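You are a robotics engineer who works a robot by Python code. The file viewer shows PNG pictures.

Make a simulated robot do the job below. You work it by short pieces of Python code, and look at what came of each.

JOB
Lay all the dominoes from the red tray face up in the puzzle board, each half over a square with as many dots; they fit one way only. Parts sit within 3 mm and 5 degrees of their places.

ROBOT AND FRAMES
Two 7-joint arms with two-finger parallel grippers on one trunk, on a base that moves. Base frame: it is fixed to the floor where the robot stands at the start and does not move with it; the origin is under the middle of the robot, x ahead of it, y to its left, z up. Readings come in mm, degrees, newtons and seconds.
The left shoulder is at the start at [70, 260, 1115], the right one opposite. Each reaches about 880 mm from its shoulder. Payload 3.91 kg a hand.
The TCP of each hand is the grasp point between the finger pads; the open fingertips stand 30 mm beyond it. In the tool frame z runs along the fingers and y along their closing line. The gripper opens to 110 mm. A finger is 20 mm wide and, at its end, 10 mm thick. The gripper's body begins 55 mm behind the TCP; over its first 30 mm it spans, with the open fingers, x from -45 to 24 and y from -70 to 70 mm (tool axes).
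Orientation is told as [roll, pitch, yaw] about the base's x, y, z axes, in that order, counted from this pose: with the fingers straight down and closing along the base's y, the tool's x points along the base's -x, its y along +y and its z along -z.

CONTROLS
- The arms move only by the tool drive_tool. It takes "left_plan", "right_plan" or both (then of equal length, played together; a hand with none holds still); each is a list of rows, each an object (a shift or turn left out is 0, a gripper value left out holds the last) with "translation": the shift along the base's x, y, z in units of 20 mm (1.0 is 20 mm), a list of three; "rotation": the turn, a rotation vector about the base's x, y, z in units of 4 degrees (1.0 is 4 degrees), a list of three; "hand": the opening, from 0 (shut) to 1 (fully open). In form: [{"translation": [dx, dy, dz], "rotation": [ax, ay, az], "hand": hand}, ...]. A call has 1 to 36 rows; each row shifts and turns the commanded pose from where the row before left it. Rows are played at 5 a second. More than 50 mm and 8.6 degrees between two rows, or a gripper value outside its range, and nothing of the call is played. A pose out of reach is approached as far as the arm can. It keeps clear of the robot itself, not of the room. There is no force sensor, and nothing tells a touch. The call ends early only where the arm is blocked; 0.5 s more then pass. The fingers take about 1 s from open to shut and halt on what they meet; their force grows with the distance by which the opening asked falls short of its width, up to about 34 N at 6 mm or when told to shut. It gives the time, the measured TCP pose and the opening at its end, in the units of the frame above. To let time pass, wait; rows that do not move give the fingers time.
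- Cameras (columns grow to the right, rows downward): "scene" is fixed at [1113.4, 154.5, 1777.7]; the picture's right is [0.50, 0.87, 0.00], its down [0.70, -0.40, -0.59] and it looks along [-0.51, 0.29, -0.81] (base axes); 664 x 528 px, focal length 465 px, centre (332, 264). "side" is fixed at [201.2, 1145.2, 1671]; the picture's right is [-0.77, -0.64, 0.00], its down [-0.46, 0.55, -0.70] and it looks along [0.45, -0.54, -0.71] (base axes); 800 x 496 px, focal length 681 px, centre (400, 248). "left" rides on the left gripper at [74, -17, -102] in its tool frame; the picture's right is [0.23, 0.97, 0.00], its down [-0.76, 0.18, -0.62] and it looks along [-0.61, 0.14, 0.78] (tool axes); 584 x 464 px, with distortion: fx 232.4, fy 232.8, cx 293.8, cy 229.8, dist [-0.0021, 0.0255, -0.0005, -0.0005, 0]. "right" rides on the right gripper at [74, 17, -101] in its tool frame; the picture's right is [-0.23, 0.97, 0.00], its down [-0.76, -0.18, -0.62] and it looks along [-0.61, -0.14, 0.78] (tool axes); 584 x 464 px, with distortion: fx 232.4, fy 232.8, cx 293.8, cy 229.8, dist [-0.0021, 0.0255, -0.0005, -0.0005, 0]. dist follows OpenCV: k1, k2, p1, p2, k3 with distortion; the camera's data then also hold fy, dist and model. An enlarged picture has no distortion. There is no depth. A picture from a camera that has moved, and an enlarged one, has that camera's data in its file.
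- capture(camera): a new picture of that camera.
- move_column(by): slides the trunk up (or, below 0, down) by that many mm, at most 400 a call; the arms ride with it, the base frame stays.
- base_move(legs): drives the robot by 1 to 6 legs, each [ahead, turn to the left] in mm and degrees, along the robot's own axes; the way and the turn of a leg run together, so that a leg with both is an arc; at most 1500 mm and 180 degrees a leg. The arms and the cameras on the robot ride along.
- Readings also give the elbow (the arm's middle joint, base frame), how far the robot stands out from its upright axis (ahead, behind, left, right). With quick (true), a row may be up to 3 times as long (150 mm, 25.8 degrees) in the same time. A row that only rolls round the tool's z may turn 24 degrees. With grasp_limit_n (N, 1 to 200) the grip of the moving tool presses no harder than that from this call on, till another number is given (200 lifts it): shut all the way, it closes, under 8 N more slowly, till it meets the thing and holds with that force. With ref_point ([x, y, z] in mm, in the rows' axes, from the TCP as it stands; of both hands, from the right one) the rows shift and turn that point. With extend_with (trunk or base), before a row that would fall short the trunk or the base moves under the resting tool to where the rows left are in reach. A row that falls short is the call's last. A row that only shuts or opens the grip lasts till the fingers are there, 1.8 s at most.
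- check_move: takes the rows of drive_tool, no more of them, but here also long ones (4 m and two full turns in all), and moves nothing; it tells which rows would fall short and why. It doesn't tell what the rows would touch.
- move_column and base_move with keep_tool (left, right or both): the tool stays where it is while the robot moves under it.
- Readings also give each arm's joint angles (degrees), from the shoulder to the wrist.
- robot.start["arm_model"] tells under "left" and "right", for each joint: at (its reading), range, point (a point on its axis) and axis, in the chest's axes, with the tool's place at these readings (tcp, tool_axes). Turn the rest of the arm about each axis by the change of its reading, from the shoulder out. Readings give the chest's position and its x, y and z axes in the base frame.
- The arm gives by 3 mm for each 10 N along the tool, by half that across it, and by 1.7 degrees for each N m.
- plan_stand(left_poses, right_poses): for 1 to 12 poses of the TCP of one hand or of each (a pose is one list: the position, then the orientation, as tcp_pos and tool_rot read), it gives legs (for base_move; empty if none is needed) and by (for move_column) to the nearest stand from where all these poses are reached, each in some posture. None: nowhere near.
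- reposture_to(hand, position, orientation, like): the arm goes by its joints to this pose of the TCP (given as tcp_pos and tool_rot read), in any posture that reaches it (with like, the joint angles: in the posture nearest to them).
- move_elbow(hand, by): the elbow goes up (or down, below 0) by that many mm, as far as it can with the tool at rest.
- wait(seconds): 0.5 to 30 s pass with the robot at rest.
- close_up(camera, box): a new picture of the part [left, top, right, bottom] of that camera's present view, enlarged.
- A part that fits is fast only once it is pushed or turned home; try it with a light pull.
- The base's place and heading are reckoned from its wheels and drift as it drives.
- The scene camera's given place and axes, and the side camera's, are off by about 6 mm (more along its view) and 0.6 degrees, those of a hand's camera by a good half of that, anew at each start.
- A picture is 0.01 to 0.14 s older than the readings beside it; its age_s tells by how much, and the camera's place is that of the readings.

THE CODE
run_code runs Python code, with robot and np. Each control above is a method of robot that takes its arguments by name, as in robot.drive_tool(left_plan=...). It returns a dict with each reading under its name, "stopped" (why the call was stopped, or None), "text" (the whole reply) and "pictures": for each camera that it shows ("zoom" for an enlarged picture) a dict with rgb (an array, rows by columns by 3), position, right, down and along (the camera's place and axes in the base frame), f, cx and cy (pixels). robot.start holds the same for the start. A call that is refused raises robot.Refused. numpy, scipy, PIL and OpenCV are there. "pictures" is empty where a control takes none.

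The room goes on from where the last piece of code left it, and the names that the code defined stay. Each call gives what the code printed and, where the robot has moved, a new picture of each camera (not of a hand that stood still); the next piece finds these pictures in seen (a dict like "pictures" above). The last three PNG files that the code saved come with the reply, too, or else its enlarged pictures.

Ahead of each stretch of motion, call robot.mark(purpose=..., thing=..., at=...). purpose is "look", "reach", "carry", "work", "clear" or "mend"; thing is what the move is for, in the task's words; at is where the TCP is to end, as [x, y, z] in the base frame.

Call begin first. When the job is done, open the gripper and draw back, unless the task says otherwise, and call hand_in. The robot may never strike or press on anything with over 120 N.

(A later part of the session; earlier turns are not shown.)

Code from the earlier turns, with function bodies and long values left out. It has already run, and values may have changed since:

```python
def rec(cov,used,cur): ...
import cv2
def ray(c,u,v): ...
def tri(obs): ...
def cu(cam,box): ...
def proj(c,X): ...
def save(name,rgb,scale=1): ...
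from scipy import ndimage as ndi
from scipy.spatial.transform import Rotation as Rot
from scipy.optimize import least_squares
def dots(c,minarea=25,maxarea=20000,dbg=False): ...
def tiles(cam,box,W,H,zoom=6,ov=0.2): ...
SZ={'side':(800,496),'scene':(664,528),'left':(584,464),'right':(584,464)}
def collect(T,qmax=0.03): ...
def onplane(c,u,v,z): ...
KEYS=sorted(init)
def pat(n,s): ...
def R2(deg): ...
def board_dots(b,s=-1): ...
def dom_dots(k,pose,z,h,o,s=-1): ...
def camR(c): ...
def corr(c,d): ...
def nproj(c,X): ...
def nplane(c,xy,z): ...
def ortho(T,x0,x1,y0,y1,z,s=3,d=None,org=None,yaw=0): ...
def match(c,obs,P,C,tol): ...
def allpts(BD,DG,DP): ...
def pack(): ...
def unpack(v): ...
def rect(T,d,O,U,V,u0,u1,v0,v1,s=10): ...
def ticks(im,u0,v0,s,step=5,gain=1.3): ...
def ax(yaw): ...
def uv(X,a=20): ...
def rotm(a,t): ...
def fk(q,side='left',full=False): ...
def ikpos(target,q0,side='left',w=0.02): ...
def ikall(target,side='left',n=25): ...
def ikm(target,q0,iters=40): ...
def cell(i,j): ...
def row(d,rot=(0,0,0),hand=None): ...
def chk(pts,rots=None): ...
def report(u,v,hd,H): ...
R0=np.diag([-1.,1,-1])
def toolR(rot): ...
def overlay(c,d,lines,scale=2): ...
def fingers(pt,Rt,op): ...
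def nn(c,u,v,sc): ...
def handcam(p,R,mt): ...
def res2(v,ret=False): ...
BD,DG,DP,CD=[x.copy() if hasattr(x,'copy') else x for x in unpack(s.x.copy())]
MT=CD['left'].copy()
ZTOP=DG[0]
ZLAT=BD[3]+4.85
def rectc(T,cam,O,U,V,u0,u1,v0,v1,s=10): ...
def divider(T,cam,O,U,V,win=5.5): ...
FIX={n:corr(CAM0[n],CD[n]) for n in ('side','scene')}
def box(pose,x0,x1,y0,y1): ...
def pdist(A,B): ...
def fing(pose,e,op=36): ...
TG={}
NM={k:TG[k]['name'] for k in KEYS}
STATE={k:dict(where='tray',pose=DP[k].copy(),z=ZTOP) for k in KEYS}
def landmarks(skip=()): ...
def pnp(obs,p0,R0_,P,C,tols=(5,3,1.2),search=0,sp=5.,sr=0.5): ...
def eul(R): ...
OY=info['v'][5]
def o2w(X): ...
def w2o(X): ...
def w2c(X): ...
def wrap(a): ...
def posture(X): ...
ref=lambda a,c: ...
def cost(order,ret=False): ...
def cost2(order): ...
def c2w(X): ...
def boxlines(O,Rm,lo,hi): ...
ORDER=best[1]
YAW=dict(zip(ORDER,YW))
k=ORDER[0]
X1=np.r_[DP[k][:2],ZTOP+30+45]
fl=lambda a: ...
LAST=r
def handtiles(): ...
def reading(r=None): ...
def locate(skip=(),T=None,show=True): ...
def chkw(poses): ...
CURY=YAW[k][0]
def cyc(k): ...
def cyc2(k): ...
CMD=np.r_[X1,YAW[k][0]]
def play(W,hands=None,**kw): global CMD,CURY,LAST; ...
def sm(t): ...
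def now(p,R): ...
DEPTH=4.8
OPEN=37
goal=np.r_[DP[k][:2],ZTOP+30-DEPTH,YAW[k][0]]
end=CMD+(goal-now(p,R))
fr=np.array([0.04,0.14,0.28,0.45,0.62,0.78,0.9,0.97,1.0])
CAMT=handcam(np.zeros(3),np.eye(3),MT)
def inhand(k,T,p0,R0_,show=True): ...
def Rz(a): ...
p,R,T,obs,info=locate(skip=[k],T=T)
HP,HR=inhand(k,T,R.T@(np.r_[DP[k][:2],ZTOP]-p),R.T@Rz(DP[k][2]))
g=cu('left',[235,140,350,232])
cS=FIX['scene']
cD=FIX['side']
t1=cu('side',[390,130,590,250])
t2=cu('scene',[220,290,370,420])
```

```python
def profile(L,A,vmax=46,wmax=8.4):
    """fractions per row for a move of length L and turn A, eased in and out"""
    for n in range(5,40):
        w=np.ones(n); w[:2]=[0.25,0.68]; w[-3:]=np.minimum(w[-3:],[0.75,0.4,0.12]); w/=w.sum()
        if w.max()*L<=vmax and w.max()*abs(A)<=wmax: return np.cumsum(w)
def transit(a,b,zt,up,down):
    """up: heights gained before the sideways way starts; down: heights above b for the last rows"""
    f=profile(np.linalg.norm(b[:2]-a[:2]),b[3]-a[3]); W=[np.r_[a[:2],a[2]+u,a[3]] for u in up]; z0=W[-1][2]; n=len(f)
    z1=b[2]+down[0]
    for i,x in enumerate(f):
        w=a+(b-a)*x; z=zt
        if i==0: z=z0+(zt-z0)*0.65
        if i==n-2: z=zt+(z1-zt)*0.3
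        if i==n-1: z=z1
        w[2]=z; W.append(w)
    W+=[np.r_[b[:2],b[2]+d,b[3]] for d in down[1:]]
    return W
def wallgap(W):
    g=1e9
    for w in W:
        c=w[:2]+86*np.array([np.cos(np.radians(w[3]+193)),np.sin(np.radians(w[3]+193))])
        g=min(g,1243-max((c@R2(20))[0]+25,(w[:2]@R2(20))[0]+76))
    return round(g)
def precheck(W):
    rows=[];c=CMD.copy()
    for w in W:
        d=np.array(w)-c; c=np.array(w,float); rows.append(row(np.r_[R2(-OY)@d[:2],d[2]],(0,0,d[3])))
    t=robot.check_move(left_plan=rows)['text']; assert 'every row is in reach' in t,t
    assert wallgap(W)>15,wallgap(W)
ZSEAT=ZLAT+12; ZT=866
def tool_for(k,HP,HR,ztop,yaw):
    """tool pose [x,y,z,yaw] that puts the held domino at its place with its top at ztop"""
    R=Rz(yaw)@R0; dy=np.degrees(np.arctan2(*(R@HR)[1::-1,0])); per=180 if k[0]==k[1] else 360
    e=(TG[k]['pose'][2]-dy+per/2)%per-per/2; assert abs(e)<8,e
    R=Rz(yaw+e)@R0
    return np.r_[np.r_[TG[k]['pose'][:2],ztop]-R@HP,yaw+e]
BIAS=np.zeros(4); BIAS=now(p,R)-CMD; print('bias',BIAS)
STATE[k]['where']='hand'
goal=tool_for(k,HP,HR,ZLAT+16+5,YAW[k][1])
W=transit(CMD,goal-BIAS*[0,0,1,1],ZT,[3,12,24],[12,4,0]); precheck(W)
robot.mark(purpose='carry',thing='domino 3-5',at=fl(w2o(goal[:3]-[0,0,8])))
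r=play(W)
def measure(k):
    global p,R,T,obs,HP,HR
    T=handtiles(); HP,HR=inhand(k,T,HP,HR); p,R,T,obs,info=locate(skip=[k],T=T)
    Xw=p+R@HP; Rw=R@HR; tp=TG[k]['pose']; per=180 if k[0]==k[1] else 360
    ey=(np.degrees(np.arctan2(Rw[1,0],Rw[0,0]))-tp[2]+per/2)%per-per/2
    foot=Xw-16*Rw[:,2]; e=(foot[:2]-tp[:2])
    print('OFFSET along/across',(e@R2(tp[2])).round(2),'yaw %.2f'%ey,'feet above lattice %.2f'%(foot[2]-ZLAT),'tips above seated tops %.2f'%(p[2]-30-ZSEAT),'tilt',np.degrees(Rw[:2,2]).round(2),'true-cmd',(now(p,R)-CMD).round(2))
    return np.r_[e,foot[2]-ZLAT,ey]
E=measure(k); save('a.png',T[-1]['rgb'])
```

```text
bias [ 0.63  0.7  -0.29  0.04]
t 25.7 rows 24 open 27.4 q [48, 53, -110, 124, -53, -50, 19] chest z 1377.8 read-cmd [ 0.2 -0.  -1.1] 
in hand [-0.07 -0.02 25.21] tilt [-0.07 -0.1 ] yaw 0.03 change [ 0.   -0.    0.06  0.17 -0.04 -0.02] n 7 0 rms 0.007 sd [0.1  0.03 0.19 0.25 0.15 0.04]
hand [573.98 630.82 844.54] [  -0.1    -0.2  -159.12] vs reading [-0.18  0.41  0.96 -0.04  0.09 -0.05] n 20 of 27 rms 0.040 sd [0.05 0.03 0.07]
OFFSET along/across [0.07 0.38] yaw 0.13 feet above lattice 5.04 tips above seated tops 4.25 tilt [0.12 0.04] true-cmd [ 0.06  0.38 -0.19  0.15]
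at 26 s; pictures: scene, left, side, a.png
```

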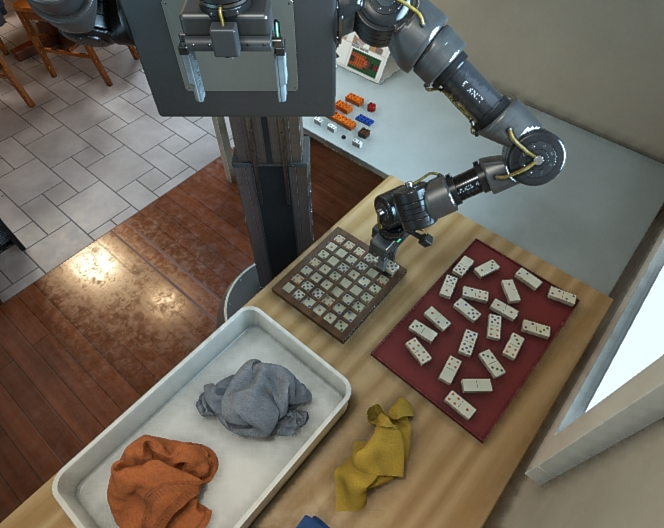

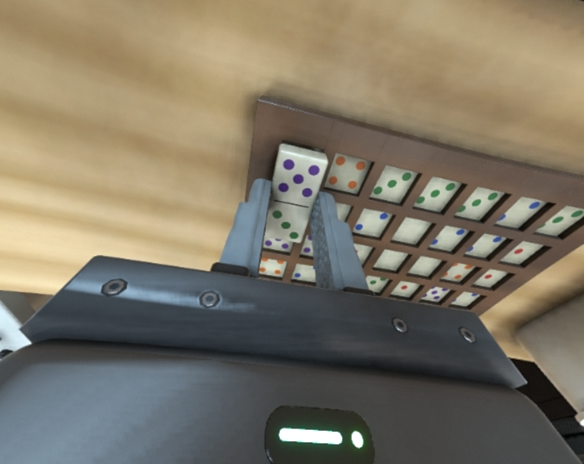

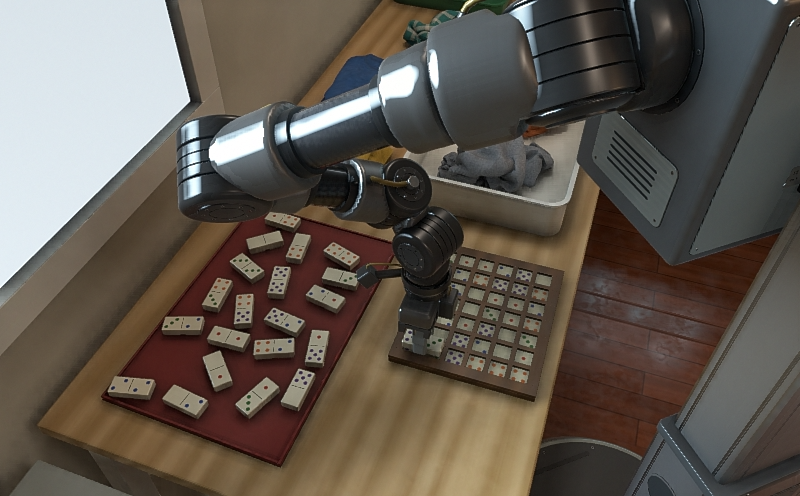

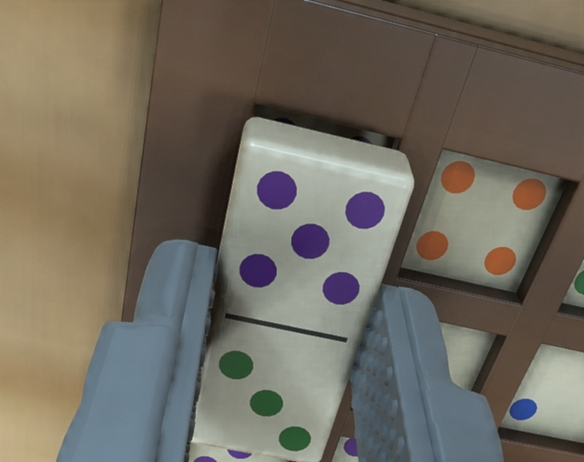

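```python
def divider(T,cam,O,U,V,win=4.5):
    im,A,B=rectc(T,cam,O,U,V,-win,win,-12.6,12.6,10); g=im.astype(np.float32).mean(2)
    g=cv2.GaussianBlur(g,(0,0),1.0)
    cl=cv2.morphologyEx(g,cv2.MORPH_CLOSE,np.ones((1,22),np.uint8)); d=(cl-g)/(cl+5)
    top=np.median(d[60:190].max(1))
    if top<0.15: return None
    m=(d>0.5*top); lab,n=ndi.label(m)
    m=lab==np.argmax(np.bincount(lab[m]))
    rows=np.where(m.any(1))[0]
    if len(rows)<60: return None
    w=np.clip(d-0.1*top,0,1)*ndi.binary_dilation(m,iterations=4); pr=w.sum(1)
    rr=rows[8:-8]; uc=(w[rr]*A[rr]).sum(1)/pr[rr]; co=np.polyfit(B[rr,0],uc,1)
    mid=int(rows.mean()); ref_=np.where(np.arange(len(pr))<mid,np.median(pr[rr[:25]]),np.median(pr[rr[-25:]]))
    fr=np.clip(pr/ref_,0,1); fr[rr]=1
    v1=B[mid,0]-0.05+fr[mid:].sum()*0.1; v0=B[mid,0]-0.05-fr[:mid].sum()*0.1
    return np.array([O+np.polyval(co,v)*U+v*V for v in (v0,v1)]),v1-v0
print(divider(T[-1:],CAMT,HP,HR[:,0],HR[:,1]))
def lower(E,feet):
    a=CMD.copy(); b=a-np.r_[E[:2],E[2]-feet,E[3]]
    fz=[0.3,0.7,0.93,1] if E[2]-feet>6 else [0.45,0.85,1]; fx=[0.8,1,1,1]
    W=[np.r_[(a+(b-a)*x)[:2],(a+(b-a)*z)[2],(a+(b-a)*x)[3]] for x,z in zip(fx,fz)]
    return play(W)
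r=lower(E,-3.4); E=measure(k); save('a.png',T[-1]['rgb'])
```

```text
(array([[ -0.08,  10.95,  25.19],
       [ -0.06, -10.98,  25.22]]), np.float64(21.929917335510254))
t 26.9 rows 4 open 27.4 q [46, 53, -109, 123, -51, -49, 17] chest z 1377.9 read-cmd [1.1 0.3 0.1] 
in hand [-0.11 -0.   25.25] tilt [-0.2  -0.09] yaw 0.01 change [-0.05  0.02  0.04  0.01  0.13 -0.02] n 7 2 rms 0.014 sd [0.09 0.03 0.17 0.21 0.14 0.04]
hand [573.99 630.68 837.08] [  -0.09   -0.15 -159.11] vs reading [-1.07  0.27  0.7  -0.03  0.04 -0.04] n 20 of 27 rms 0.048 sd [0.05 0.03 0.07]
OFFSET along/across [0.05 0.22] yaw 0.16 feet above lattice -2.46 tips above seated tops -3.21 tilt [-0.05 -0.02] true-cmd [-0.01  0.61  0.79  0.28]
at 27 s; pictures: scene, left, side, a.png
```

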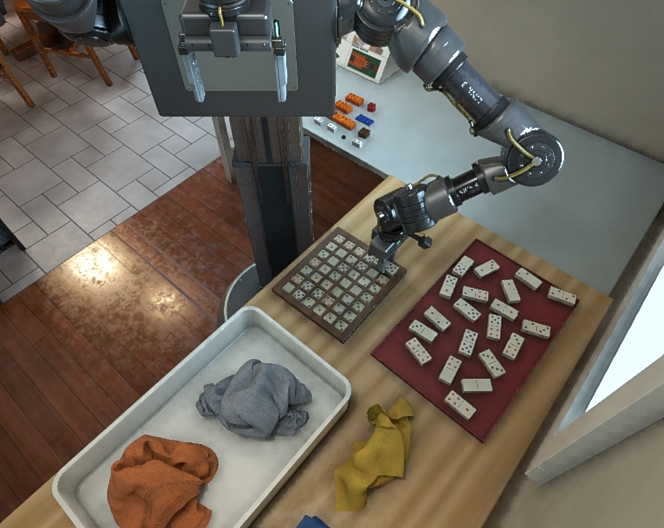

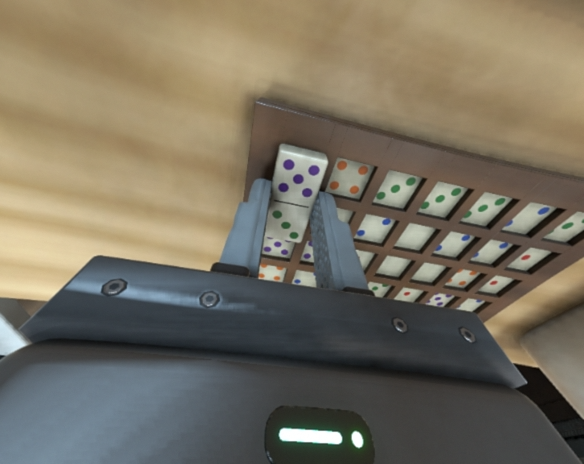

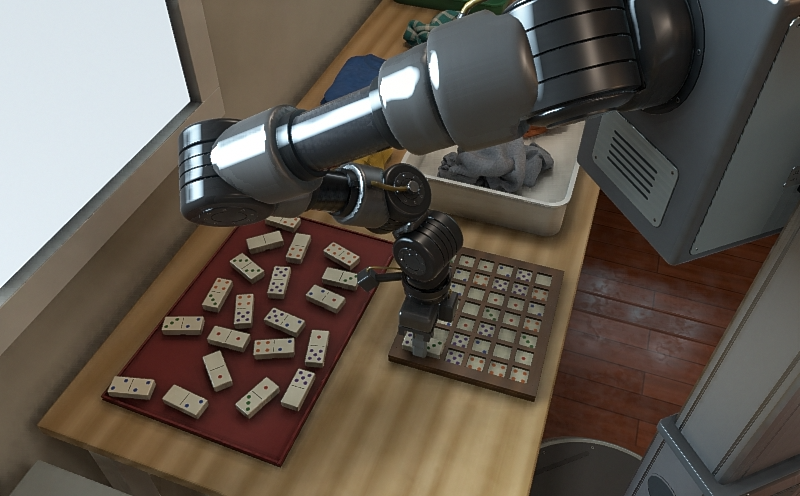

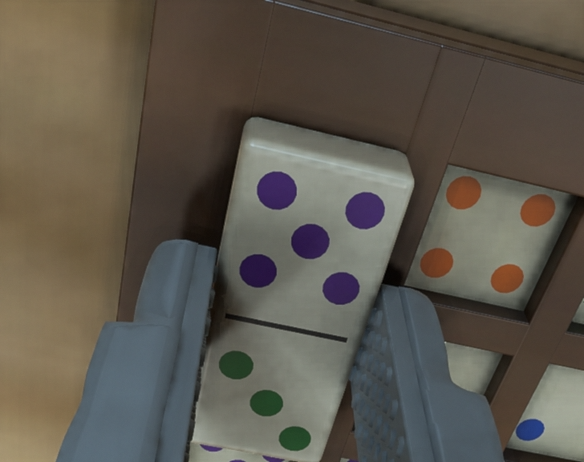

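```python
robot.mark(purpose='clear',thing='domino 3-5',at=fl(w2o(CMD[:3])))
r=play([CMD],[OPEN])
def seated(k):
    global p,R,T,obs
    T=handtiles(); p,R,T,obs,info=locate(skip=[k],T=T); tp=TG[k]['pose']
    yaw=tp[2]
    hp,hr=inhand(k,T,R.T@(np.r_[tp[:2],ZSEAT]-p),R.T@Rz(yaw))
    Xw=p+R@hp; Rw=R@hr; yw=tp[2]+wrap(np.degrees(np.arctan2(Rw[1,0],Rw[0,0]))-tp[2])
    print('SEATED?',NM[k],k,'along/across',((Xw[:2]-tp[:2])@R2(tp[2])).round(2),'yaw %.2f'%(yw-tp[2]),'top-ZSEAT %.2f'%(Xw[2]-ZSEAT),'tilt',np.degrees(Rw[:2,2]).round(2))
    STATE[k]=dict(where='board',pose=np.r_[Xw[:2],yw],z=Xw[2])
    return Xw[2]-ZSEAT
seated(k); save('a.png',T[-1]['rgb'])
```

```text
t 27.4 rows 1 open 36.6 q [46, 52, -109, 122, -51, -49, 16] chest z 1377.7 read-cmd [ 1.4 -0.7 -0.8] 
hand [574.21 630.89 835.71] [  -0.11   -0.16 -159.63] vs reading [-1.13  1.48  0.23 -0.01  0.06 -0.07] n 16 of 24 rms 0.047 sd [0.05 0.04 0.07]
in hand [-0.45  0.15 23.94] tilt [-0.14 -0.09] yaw -0.11 change [-0.02 -0.2  -1.47  0.02 -0.02  0.24] n 8 2 rms 0.019 sd [0.09 0.02 0.15 0.18 0.13 0.04]
SEATED? R (3, 5) along/across [-0.01  0.19] yaw -0.24 top-ZSEAT 1.47 tilt [ 0.03 -0.01]
at 27 s; pictures: scene, left, side, a.png
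```

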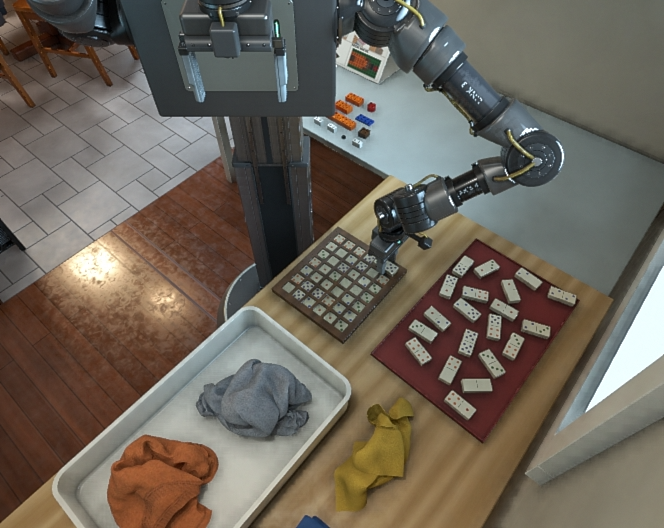

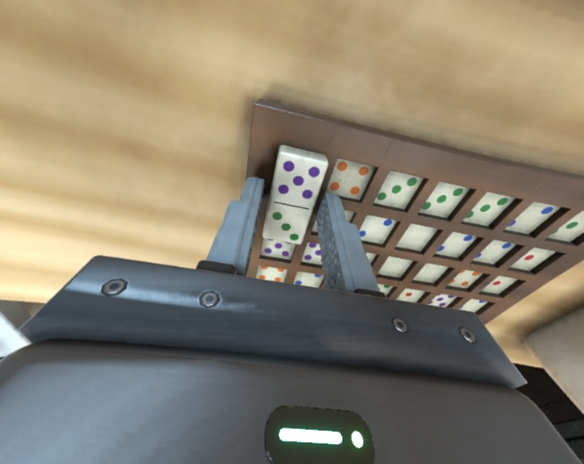

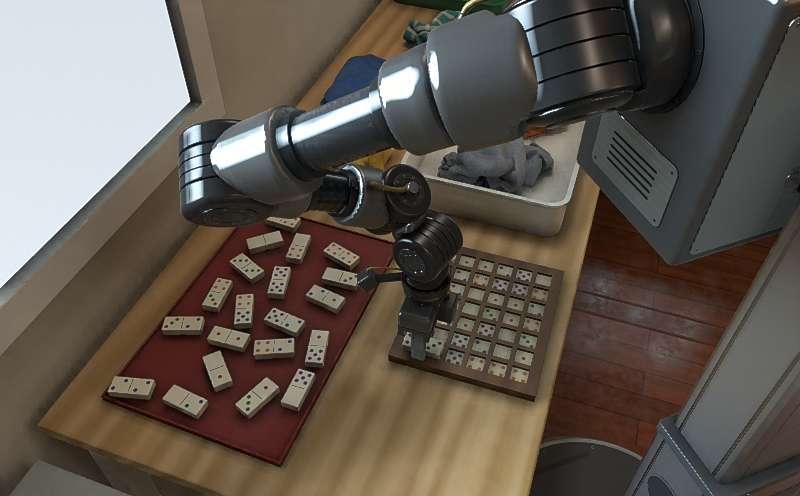

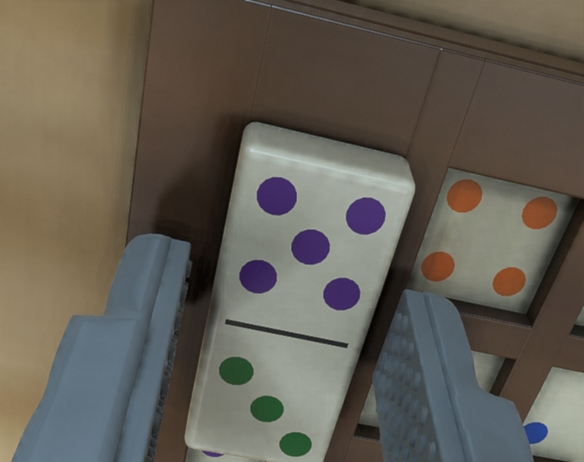

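```python
ZSEAT=811.75; ZT=868
def nm(k): return 'domino %d-%d'%k
def reach(k,depth=DEPTH):
    global p,R,T,obs
    goal=np.r_[STATE[k]['pose'][:2],ZTOP+30-depth,YAW[k][0]]
    W=transit(CMD,goal-[0.3,0.5,0,0],858,[4,13],[19,8,2,0]); precheck(W)
    robot.mark(purpose='reach',thing=nm(k),at=fl(w2o(goal[:3])))
    play(W,[OPEN]*len(W))
    p,R,T,obs,info=locate(); e=now(p,R)-goal; print('pick err',e,'true-cmd',now(p,R)-CMD)
    return e
k=ORDER[1]; e=reach(k)
g=[cu('left',b) for b in ([30,190,127,267],[420,200,517,277])]; save('a.png',np.hstack([x['rgb'][:460] for x in g]),1.4)
```

```text
t 30.3 rows 13 open 36.6 q [55, 66, -106, 92, -42, -15, -25] chest z 1378.1 read-cmd [-1.   0.6 -0.3] 
hand [778.43 733.26 828.26] [   0.11   -0.41 -166.94] vs reading [ 1.14  0.5  -0.02 -0.03  0.11  0.03] n 31 of 31 rms 0.010 sd [0.02 0.02 0.02]
pick err [-0.18  0.56 -0.28  0.31] true-cmd [ 0.12  1.06 -0.28  0.31]
at 30 s; pictures: scene, left, side, a.png
```

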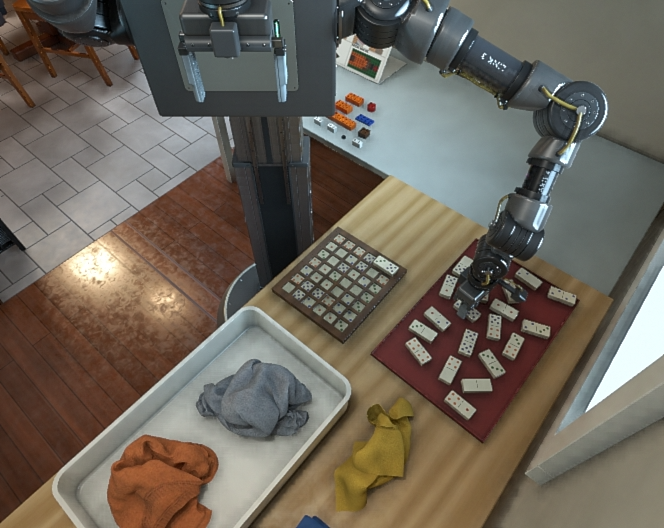

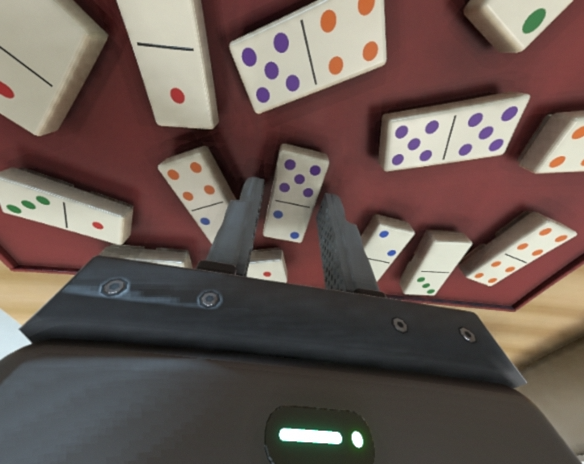

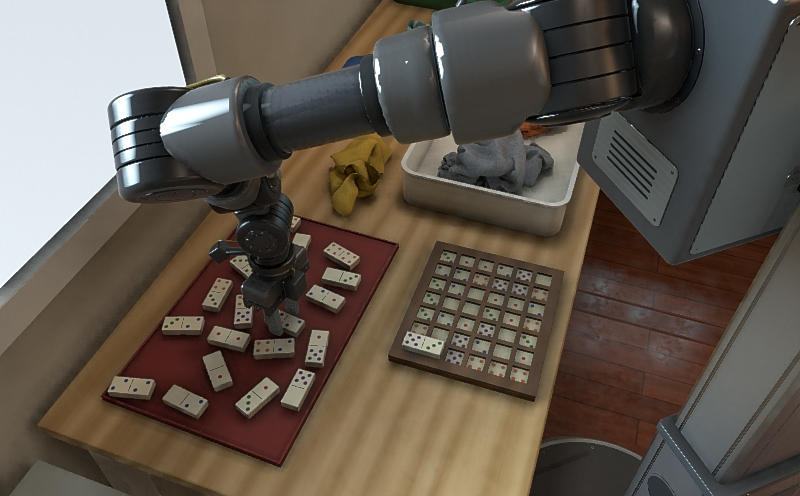

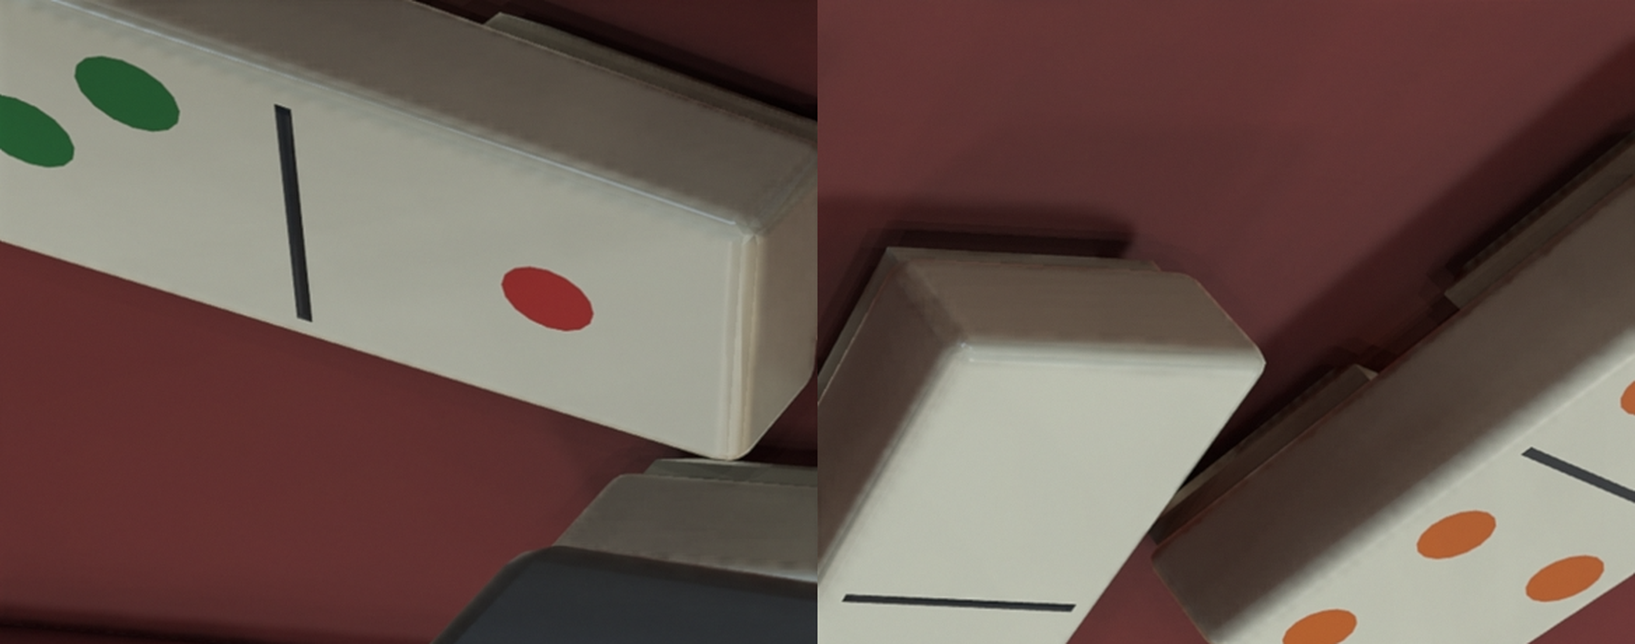

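```python
HTOT=18.4
def grip(k,e,ztol=0.7):
    global p,R,T,obs,HP,HR
    W=[CMD]; H=[0]
    if abs(e[2])>ztol:
        c=CMD-[0,0,e[2],0]; W=[c,c]; H=[OPEN,0]
    play(W,H,grasp_limit_n=10)
    p,R,T,obs,info=locate(skip=[k]); st_=STATE[k]
    HP,HR=inhand(k,T,R.T@(np.r_[st_['pose'][:2],ZTOP]-p),R.T@Rz(st_['pose'][2]))
    assert 26<LAST['left_opening']<28.5
    STATE[k]['where']='hand'
def measure(k):
    global p,R,T,obs,HP,HR
    T=handtiles(); HP,HR=inhand(k,T,HP,HR); p,R,T,obs,info=locate(skip=[k],T=T)
    Xw=p+R@HP; Rw=R@HR; tp=TG[k]['pose']; per=180 if k[0]==k[1] else 360
    ey=(np.degrees(np.arctan2(Rw[1,0],Rw[0,0]))-tp[2]+per/2)%per-per/2
    foot=Xw-16*Rw[:,2]; e=(foot[:2]-tp[:2])
    print('OFFSET along/across',(e@R2(tp[2])).round(2),'yaw %.2f'%ey,'above seat %.2f'%(Xw[2]-ZSEAT),'tips above seated tops %.2f'%(p[2]-30-ZSEAT),'tilt',np.degrees(Rw[:2,2]).round(2),'true-cmd',(now(p,R)-CMD).round(2))
    return np.r_[e,Xw[2]-ZSEAT,ey]
def carry(k):
    goal=tool_for(k,HP,HR,ZSEAT+9,YAW[k][1])
    W=transit(CMD,goal-[0.1,0.5,0,0],ZT,[4,14,26],[12,4,0]); precheck(W)
    robot.mark(purpose='carry',thing=nm(k),at=fl(w2o(goal[:3]-[0,0,8])))
    play(W); return measure(k)
grip(k,e); E=carry(k); save('a.png',T[-1]['rgb'])
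```

```text
t 31.5 rows 1 open 27.6 q [55, 66, -106, 92, -43, -15, -26] chest z 1378.1 read-cmd [-1.   0.5 -0.1] 
hand [778.38 733.1  828.41] [  -0.15   -0.2  -167.39] vs reading [ 1.08  0.44 -0.07  0.02  0.11 -0.02] n 23 of 29 rms 0.007 sd [0.02 0.02 0.03]
in hand [ 0.51 -0.01 25.05] tilt [-0.33 -0.1 ] yaw 0.12 change [ 0.28 -0.52 -0.03  0.04  0.13  0.26] n 6 2 rms 0.009 sd [0.09 0.03 0.17 0.19 0.15 0.04]
t 35.9 rows 20 open 27.5 q [61, 16, -113, 109, -69, -37, 142] chest z 1377.0 read-cmd [ 0.4  0.7 -0.1] 
in hand [ 0.47 -0.   25.08] tilt [-0.32  0.05] yaw 0.13 change [-0.04  0.    0.03  0.15 -0.01  0.01] n 7 2 rms 0.016 sd [0.09 0.02 0.15 0.18 0.14 0.04]
hand [560.11 424.9  846.17] [  0.06  -0.04 -69.17] vs reading [-0.87 -0.12  0.49 -0.05  0.02 -0.01] n 24 of 31 rms 0.041 sd [0.04 0.06 0.05]
OFFSET along/across [0.35 0.47] yaw -0.03 above seat 9.35 tips above seated tops 4.42 tilt [ 0.09 -0.26] true-cmd [-0.49  0.63  0.38 -0.02]
at 36 s; pictures: scene, left, side, a.png
```

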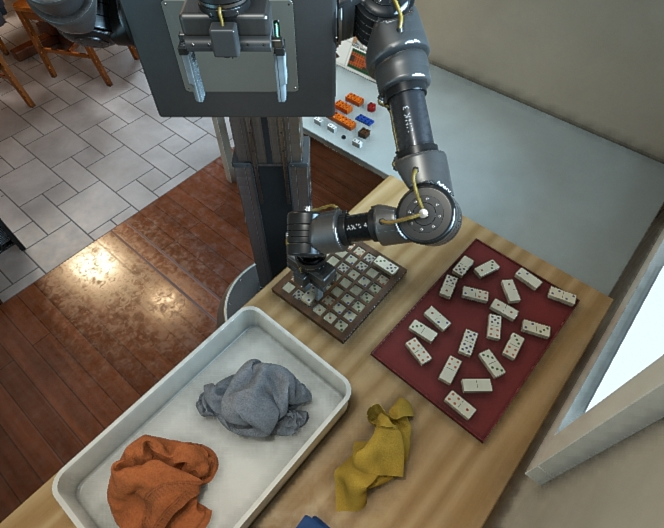

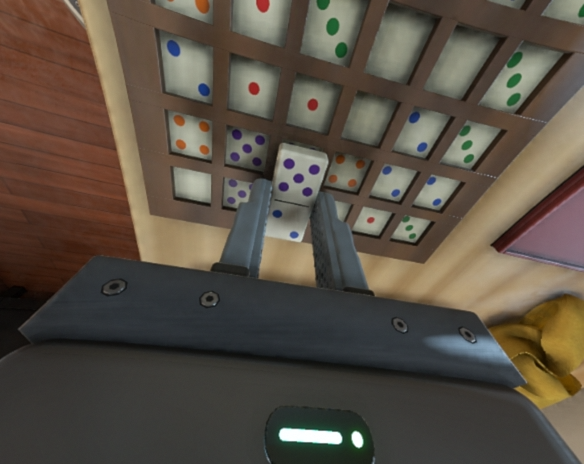

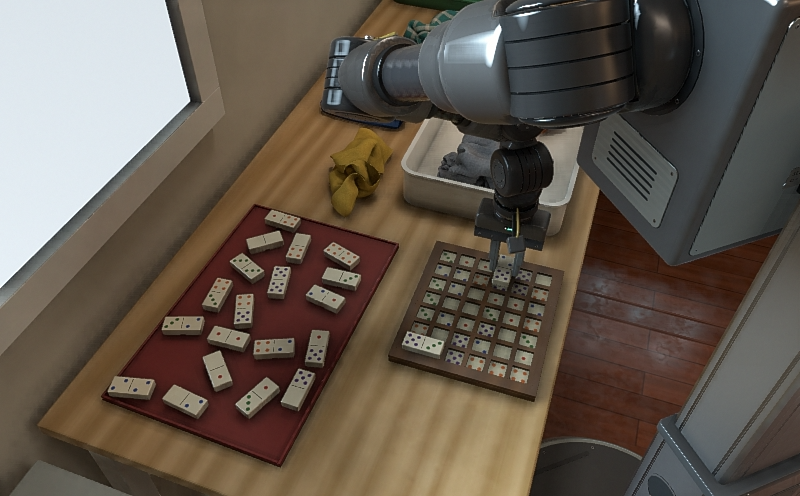

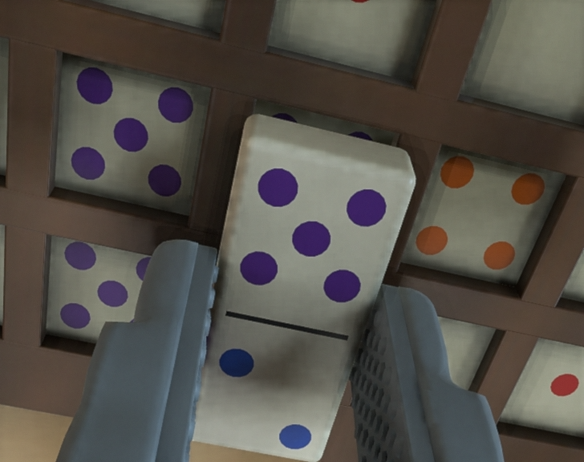

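```python
def release(k):
    robot.mark(purpose='clear',thing=nm(k),at=fl(w2o(CMD[:3])))
    play([CMD],[OPEN]); return seated(k)
def setin(k,E,h=0.8):
    lower(E,h); E=measure(k)
    assert E[2]<2.5 and np.linalg.norm(E[:2])<1.2, E
    dz=release(k); assert abs(dz)<0.7,dz
setin(k,E)
k=ORDER[2]; e=reach(k)
save('a.png',T[-1]['rgb'])
```

```text
t 36.9 rows 4 open 27.5 q [60, 16, -114, 108, -67, -37, 140] chest z 1377.0 read-cmd [ 0.8  0.  -0.1] 
in hand [ 0.45  0.   25.12] tilt [-0.29  0.07] yaw 0.14 change [-0.02  0.01  0.04  0.03 -0.03  0.01] n 7 2 rms 0.017 sd [0.09 0.02 0.15 0.18 0.14 0.04]
hand [560.75 424.74 837.75] [  0.04  -0.1  -69.2 ] vs reading [-1.22  0.63  0.57 -0.11  0.02 -0.03] n 25 of 32 rms 0.042 sd [0.03 0.05 0.05]
OFFSET along/across [-0.1  -0.07] yaw -0.06 above seat 0.88 tips above seated tops -4.00 tilt [ 0.1  -0.17] true-cmd [-0.4   0.63  0.5  -0.07]
t 37.5 rows 1 open 37.6 q [60, 16, -114, 107, -67, -37, 140] chest z 1377.0 read-cmd [ 1.  -0.  -0.5] 
hand [560.98 424.71 837.27] [  0.05  -0.08 -69.18] vs reading [-1.19  0.6   0.49 -0.09  0.02 -0.01] n 24 of 31 rms 0.041 sd [0.03 0.05 0.05]
in hand [ 0.43 -0.02 25.46] tilt [-0.14  0.15] yaw 0.08 change [-0.28  0.25 -0.06  0.1   0.06 -0.02] n 7 2 rms 0.020 sd [0.09 0.02 0.15 0.18 0.14 0.04]
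SEATED? H (2, 5) along/across [-0.28 -0.25] yaw 0.02 top-ZSEAT 0.06 tilt [ 0.11 -0.02]
t 41.6 rows 18 open 37.6 q [63, 49, -106, 58, -49, 3, 128] chest z 1380.7 read-cmd [ 0.  -0.   0.7] 
hand [915.2  690.98 828.72] [ 0.09 -0.17 -4.2 ] vs reading [-0.36  0.05 -0.56  0.09 -0.08  0.07] n 34 of 34 rms 0.011 sd [0.02 0.02 0.02]
pick err [-0.62 -0.49  0.18  0.09] true-cmd [-0.32  0.01  0.18  0.09]
at 42 s; pictures: scene, left, side, a.png
```

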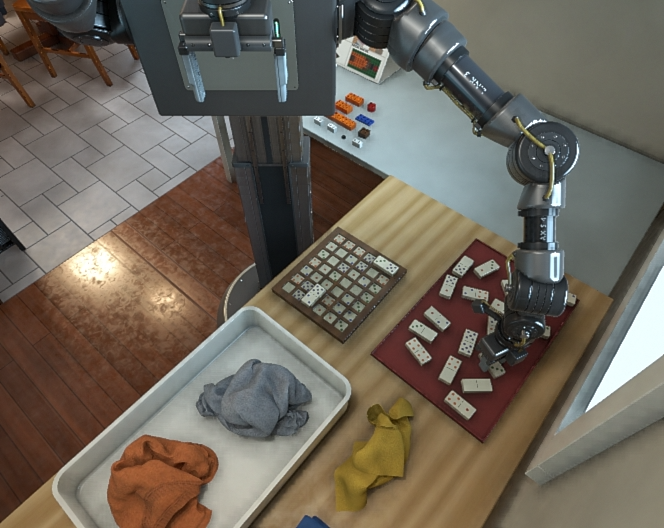

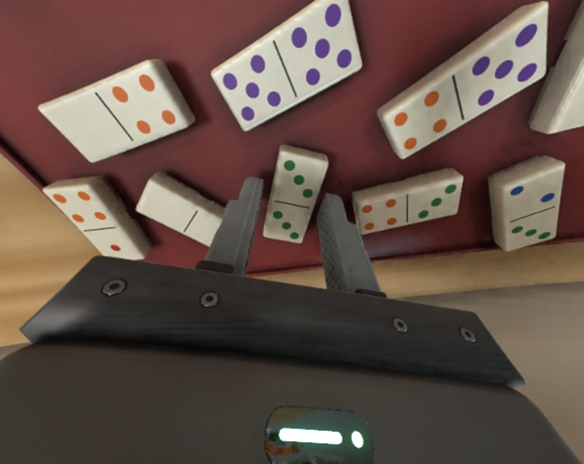

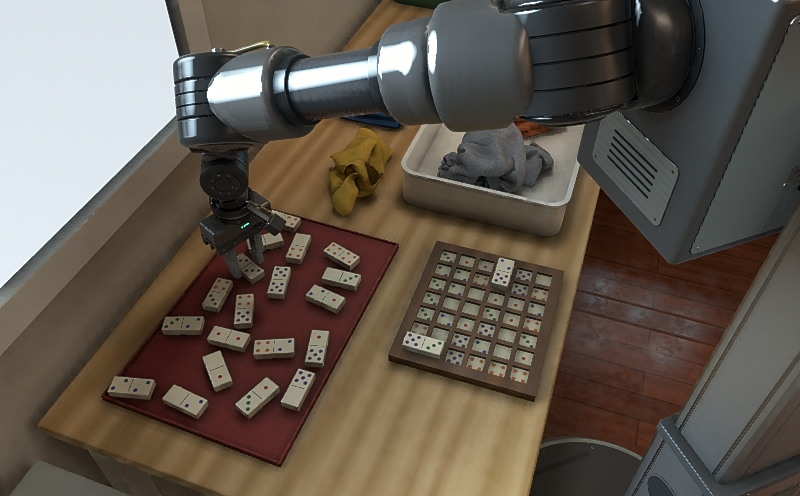

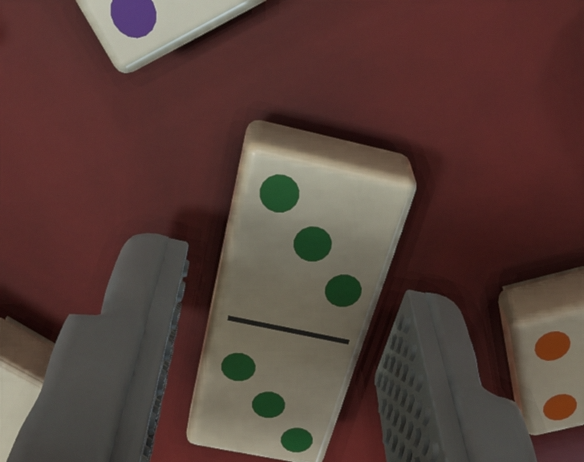

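```python
def do_free(k,e):
    grip(k,e,ztol=1.0); E=carry(k); assert np.linalg.norm(E[:2])<2.5 and E[2]>6,E
    setin(k,E)
do_free(k,e)
k=ORDER[3]; e=reach(k); save('a.png',T[-1]['rgb'])
```

```text
t 42.8 rows 1 open 27.7 q [62, 49, -106, 58, -49, 3, 128] chest z 1380.7 read-cmd [0.5 0.1 0.5] 
hand [915.77 691.09 828.42] [ 0.09 -0.12 -4.2 ] vs reading [-0.29  0.06 -0.66  0.08 -0.13  0.07] n 28 of 34 rms 0.008 sd [0.02 0.02 0.02]
in hand [-0.2   0.01 24.5 ] tilt [-0.27  0.1 ] yaw 0.09 change [-0.23 -0.34 -0.58  0.01  0.15  0.  ] n 6 2 rms 0.011 sd [0.12 0.03 0.2  0.2  0.16 0.04]
t 46.5 rows 16 open 0.0 q [61, 37, -114, 113, -58, -37, 121] chest z 1381.0 read-cmd [ 0.4 -0.1 -0.5] 
Traceback (most recent call last):
  File "code40", line 25, in carry
    play(W); return measure(k)
                    ~~~~~~~^^^
  File "code40", line 15, in measure
    T=handtiles(); HP,HR=inhand(k,T,HP,HR); p,R,T,obs,info=locate(skip=[k],T=T)
                         ~~~~~~^^^^^^^^^^^
  File "code34", line 20, in inhand
    s=least_squares(f,v); v=s.x
  File "code34", line 18, in f
    pp,RR=pose(v); xy,z=nproj(CAMT,Ms@RR.T+pp); e=(xy-Os)*z[:,None]
                                   ~~^~~~~
ValueError: matmul: Input operand 1 has a mismatch in its core dimension 0, with gufunc signature (n?,k),(k,m?)->(n?,m?) (size 3 is different from 0)
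at 47 s; pictures: scene, left, side, 196_zoom.png, 197_zoom.png, 198_zoom.png
```

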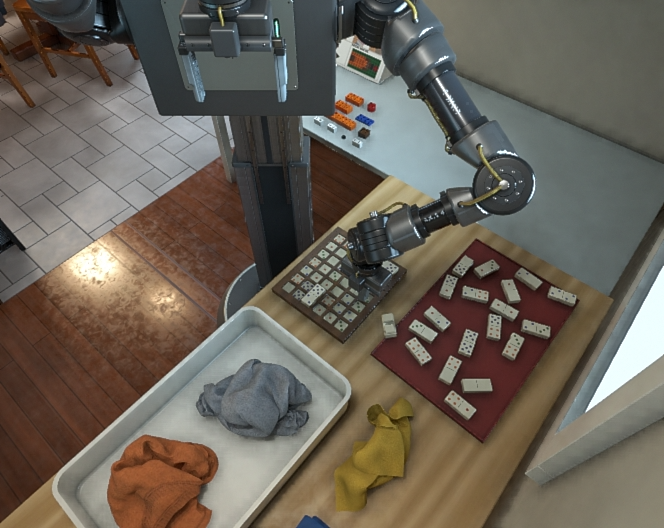

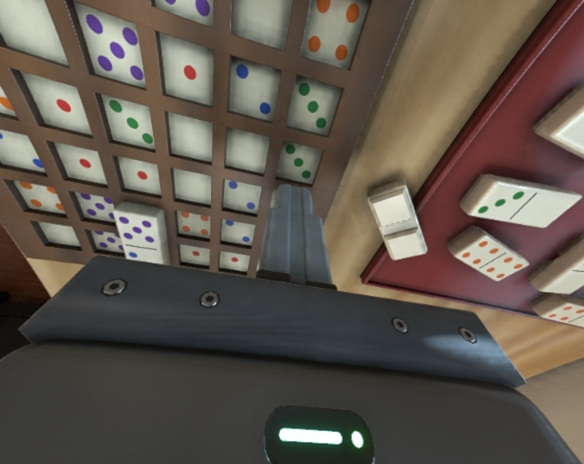

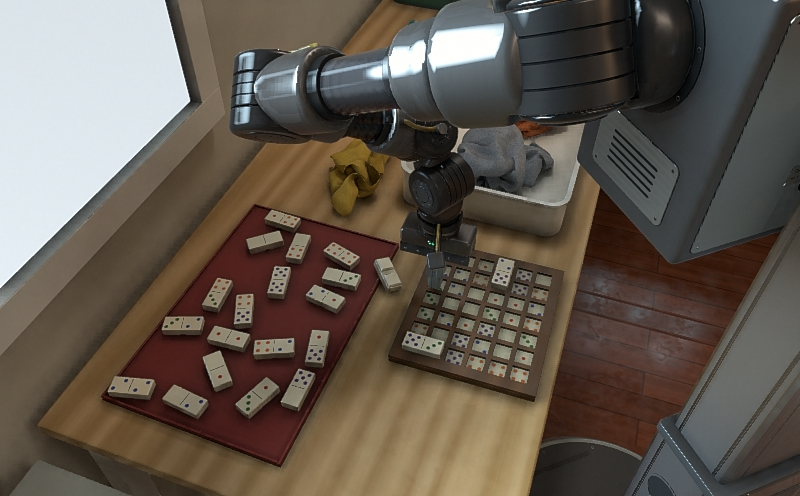

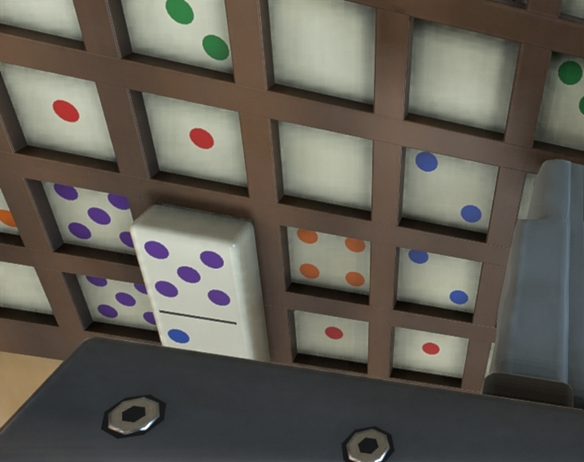

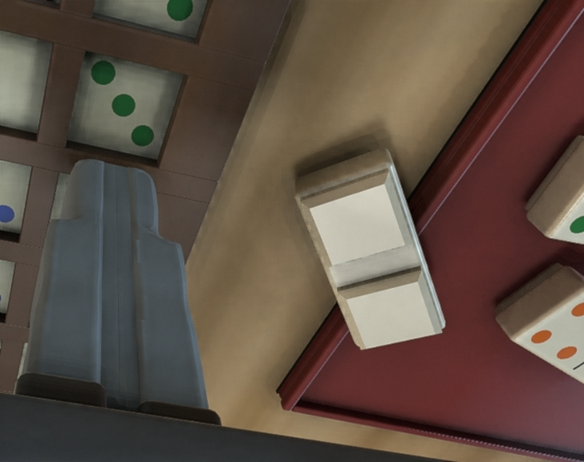

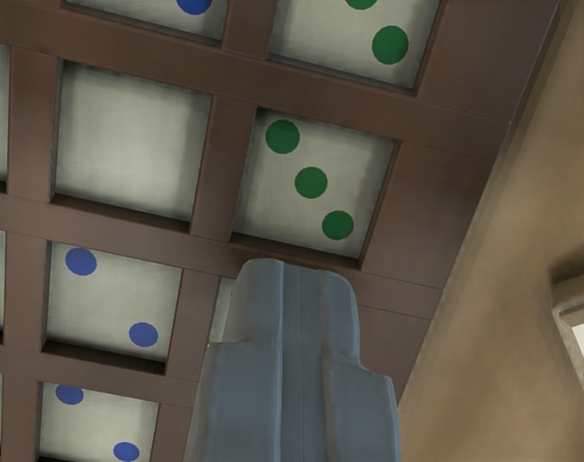

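```python
def survey(keys=None,cams=('side','scene'),show=True):
    out={}; TT={}
    BOX={'side':([100,200,410,430],[395,235,565,395]),'scene':([400,250,580,425],[275,222,405,340])}
    for n in cams:
        TT[n]=tiles(n,BOX[n][0],*SZ[n])+tiles(n,BOX[n][1],*SZ[n])
    OB={n:collect(TT[n]) for n in cams}
    for k in keys or KEYS:
        if STATE[k]['where'] not in('tray','board'): continue
        P,C=dom_dots(k,np.zeros(3),0,DG[1],DG[2],s=1); s0=STATE[k]; p0=np.r_[s0['pose'][:2],s0['z']]; Ra=Rz(s0['pose'][2]); ob=[]
        for n in cams:
            if len(P):
                oi,idx=match(FIX[n],OB[n],P@Ra.T+p0,C,3.5); ob+=[(n,P[j],OB[n][i,:2]) for i,j in zip(oi,idx)]
            dv=divider(TT[n],FIX[n],p0,Ra[:,0],Ra[:,1])
            if dv is not None and abs(dv[1]-21.95)<0.8: ob+=[(n,np.array([0,y,0]),x) for y,x in zip((-10.98,10.98),nproj(FIX[n],dv[0])[0])]
        if len(ob)<2: print(NM[k],'not seen'); continue
        def f(v):
            Rv=Rot.from_rotvec(np.radians(v[3:])).as_matrix()@Ra; r=[]
            for n,m,o in ob:
                xy,z=nproj(FIX[n],Rv@m+p0+v[:3]); r.append((xy[0]-o)*z[0]/0.05)
            return np.r_[np.ravel(r),v/[3,3,1 if len({o[0] for o in ob})>1 else 0.05,1,1,3]]
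        s=least_squares(f,np.zeros(6)); out[k]=(p0+s.x[:3],s0['pose'][2]+s.x[5],s.x,{n:sum(o[0]==n for o in ob) for n in cams})
        if show: print(NM[k],k,s0['where'],s.x,out[k][3])
    oi={}
    for n in cams:
        P,C=board_dots(BD); i,j=match(FIX[n],OB[n],P,C,2.5)
        if len(i): print('board shift',n,len(i),np.median(nplane(FIX[n],OB[n][i,:2],BD[3])-P[j],0))
    return out,TT
out,TT=survey()
m1=cu('left',[350,170,447,267]); m2=cu('side',[350,240,430,305]); m3=cu('scene',[360,300,420,350])
save('a.png',m1['rgb'],2); save('b.png',m2['rgb'],1.5); save('c.png',m3['rgb'],1.5)
p,R,T,obs,info=locate(skip=[k])
```

```text
N (0, 0) tray [ 0.02 -0.01 -0.05 -0.02 -0.03 -0.05] {'side': 2, 'scene': 2}
F (0, 1) tray [ 0.    0.01 -0.04 -0.09  0.27 -0.04] {'side': 3, 'scene': 3}
Q (0, 2) tray [ 0.   -0.01 -0.06 -0.13  0.12  0.  ] {'side': 4, 'scene': 4}
E (0, 3) tray [-0.02  0.03 -0.06 -0.13  0.16  0.08] {'side': 5, 'scene': 5}
M (0, 4) tray [ 0.02  0.01 -0.04  0.06  0.08  0.05] {'side': 6, 'scene': 6}
A (0, 5) tray [ 0.02  0.   -0.06 -0.12 -0.07 -0.05] {'side': 7, 'scene': 7}
L (1, 1) tray [ 0.01 -0.01 -0.03 -0.3  -0.07 -0.01] {'side': 4, 'scene': 4}
C (1, 2) tray [-0.   -0.01 -0.02 -0.05 -0.02  0.02] {'side': 5, 'scene': 5}
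I (1, 3) tray [-0.   -0.   -0.04  0.04 -0.05 -0.01] {'side': 6, 'scene': 6}
D (1, 4) tray [-0.   -0.   -0.02 -0.09  0.   -0.  ] {'side': 7, 'scene': 7}
J (1, 5) tray [-0.02 -0.01 -0.01  0.01  0.01 -0.02] {'side': 8, 'scene': 8}
P (2, 2) tray [ 0.    0.01 -0.04 -0.19 -0.16 -0.02] {'side': 6, 'scene': 6}
S (2, 3) tray [-0.   -0.   -0.01 -0.1  -0.17 -0.01] {'side': 7, 'scene': 7}
K (2, 4) tray [-0.01  0.   -0.02 -0.17 -0.2  -0.01] {'side': 8, 'scene': 8}
H (2, 5) board [-0.   -0.01 -0.08  0.05 -0.09  0.  ] {'side': 9, 'scene': 9}
U (3, 4) tray [-0.   -0.   -0.01 -0.    0.04  0.  ] {'side': 9, 'scene': 9}
R (3, 5) board [ 0.05 -0.03 -0.04 -0.13 -0.06  0.02] {'side': 10, 'scene': 7}
G (4, 4) tray [-0.    0.   -0.01 -0.05 -0.    0.01] {'side': 10, 'scene': 10}
B (4, 5) tray [-0.   -0.   -0.   -0.02  0.04  0.01] {'side': 11, 'scene': 11}
O (5, 5) tray [ 0.    0.   -0.01 -0.04  0.05 -0.  ] {'side': 12, 'scene': 12}
board shift side 40 [ 0.   -0.01  0.  ]
board shift scene 49 [ 0.01 -0.01  0.  ]
hand [630.92 525.41 845.39] [  0.04  -0.01 -69.13] vs reading [-1.17  0.77  0.6  -0.12  0.02 -0.06] n 40 of 40 rms 0.052 sd [0.02 0.02 0.03]
at 47 s; pictures: a.png, b.png, c.png
```

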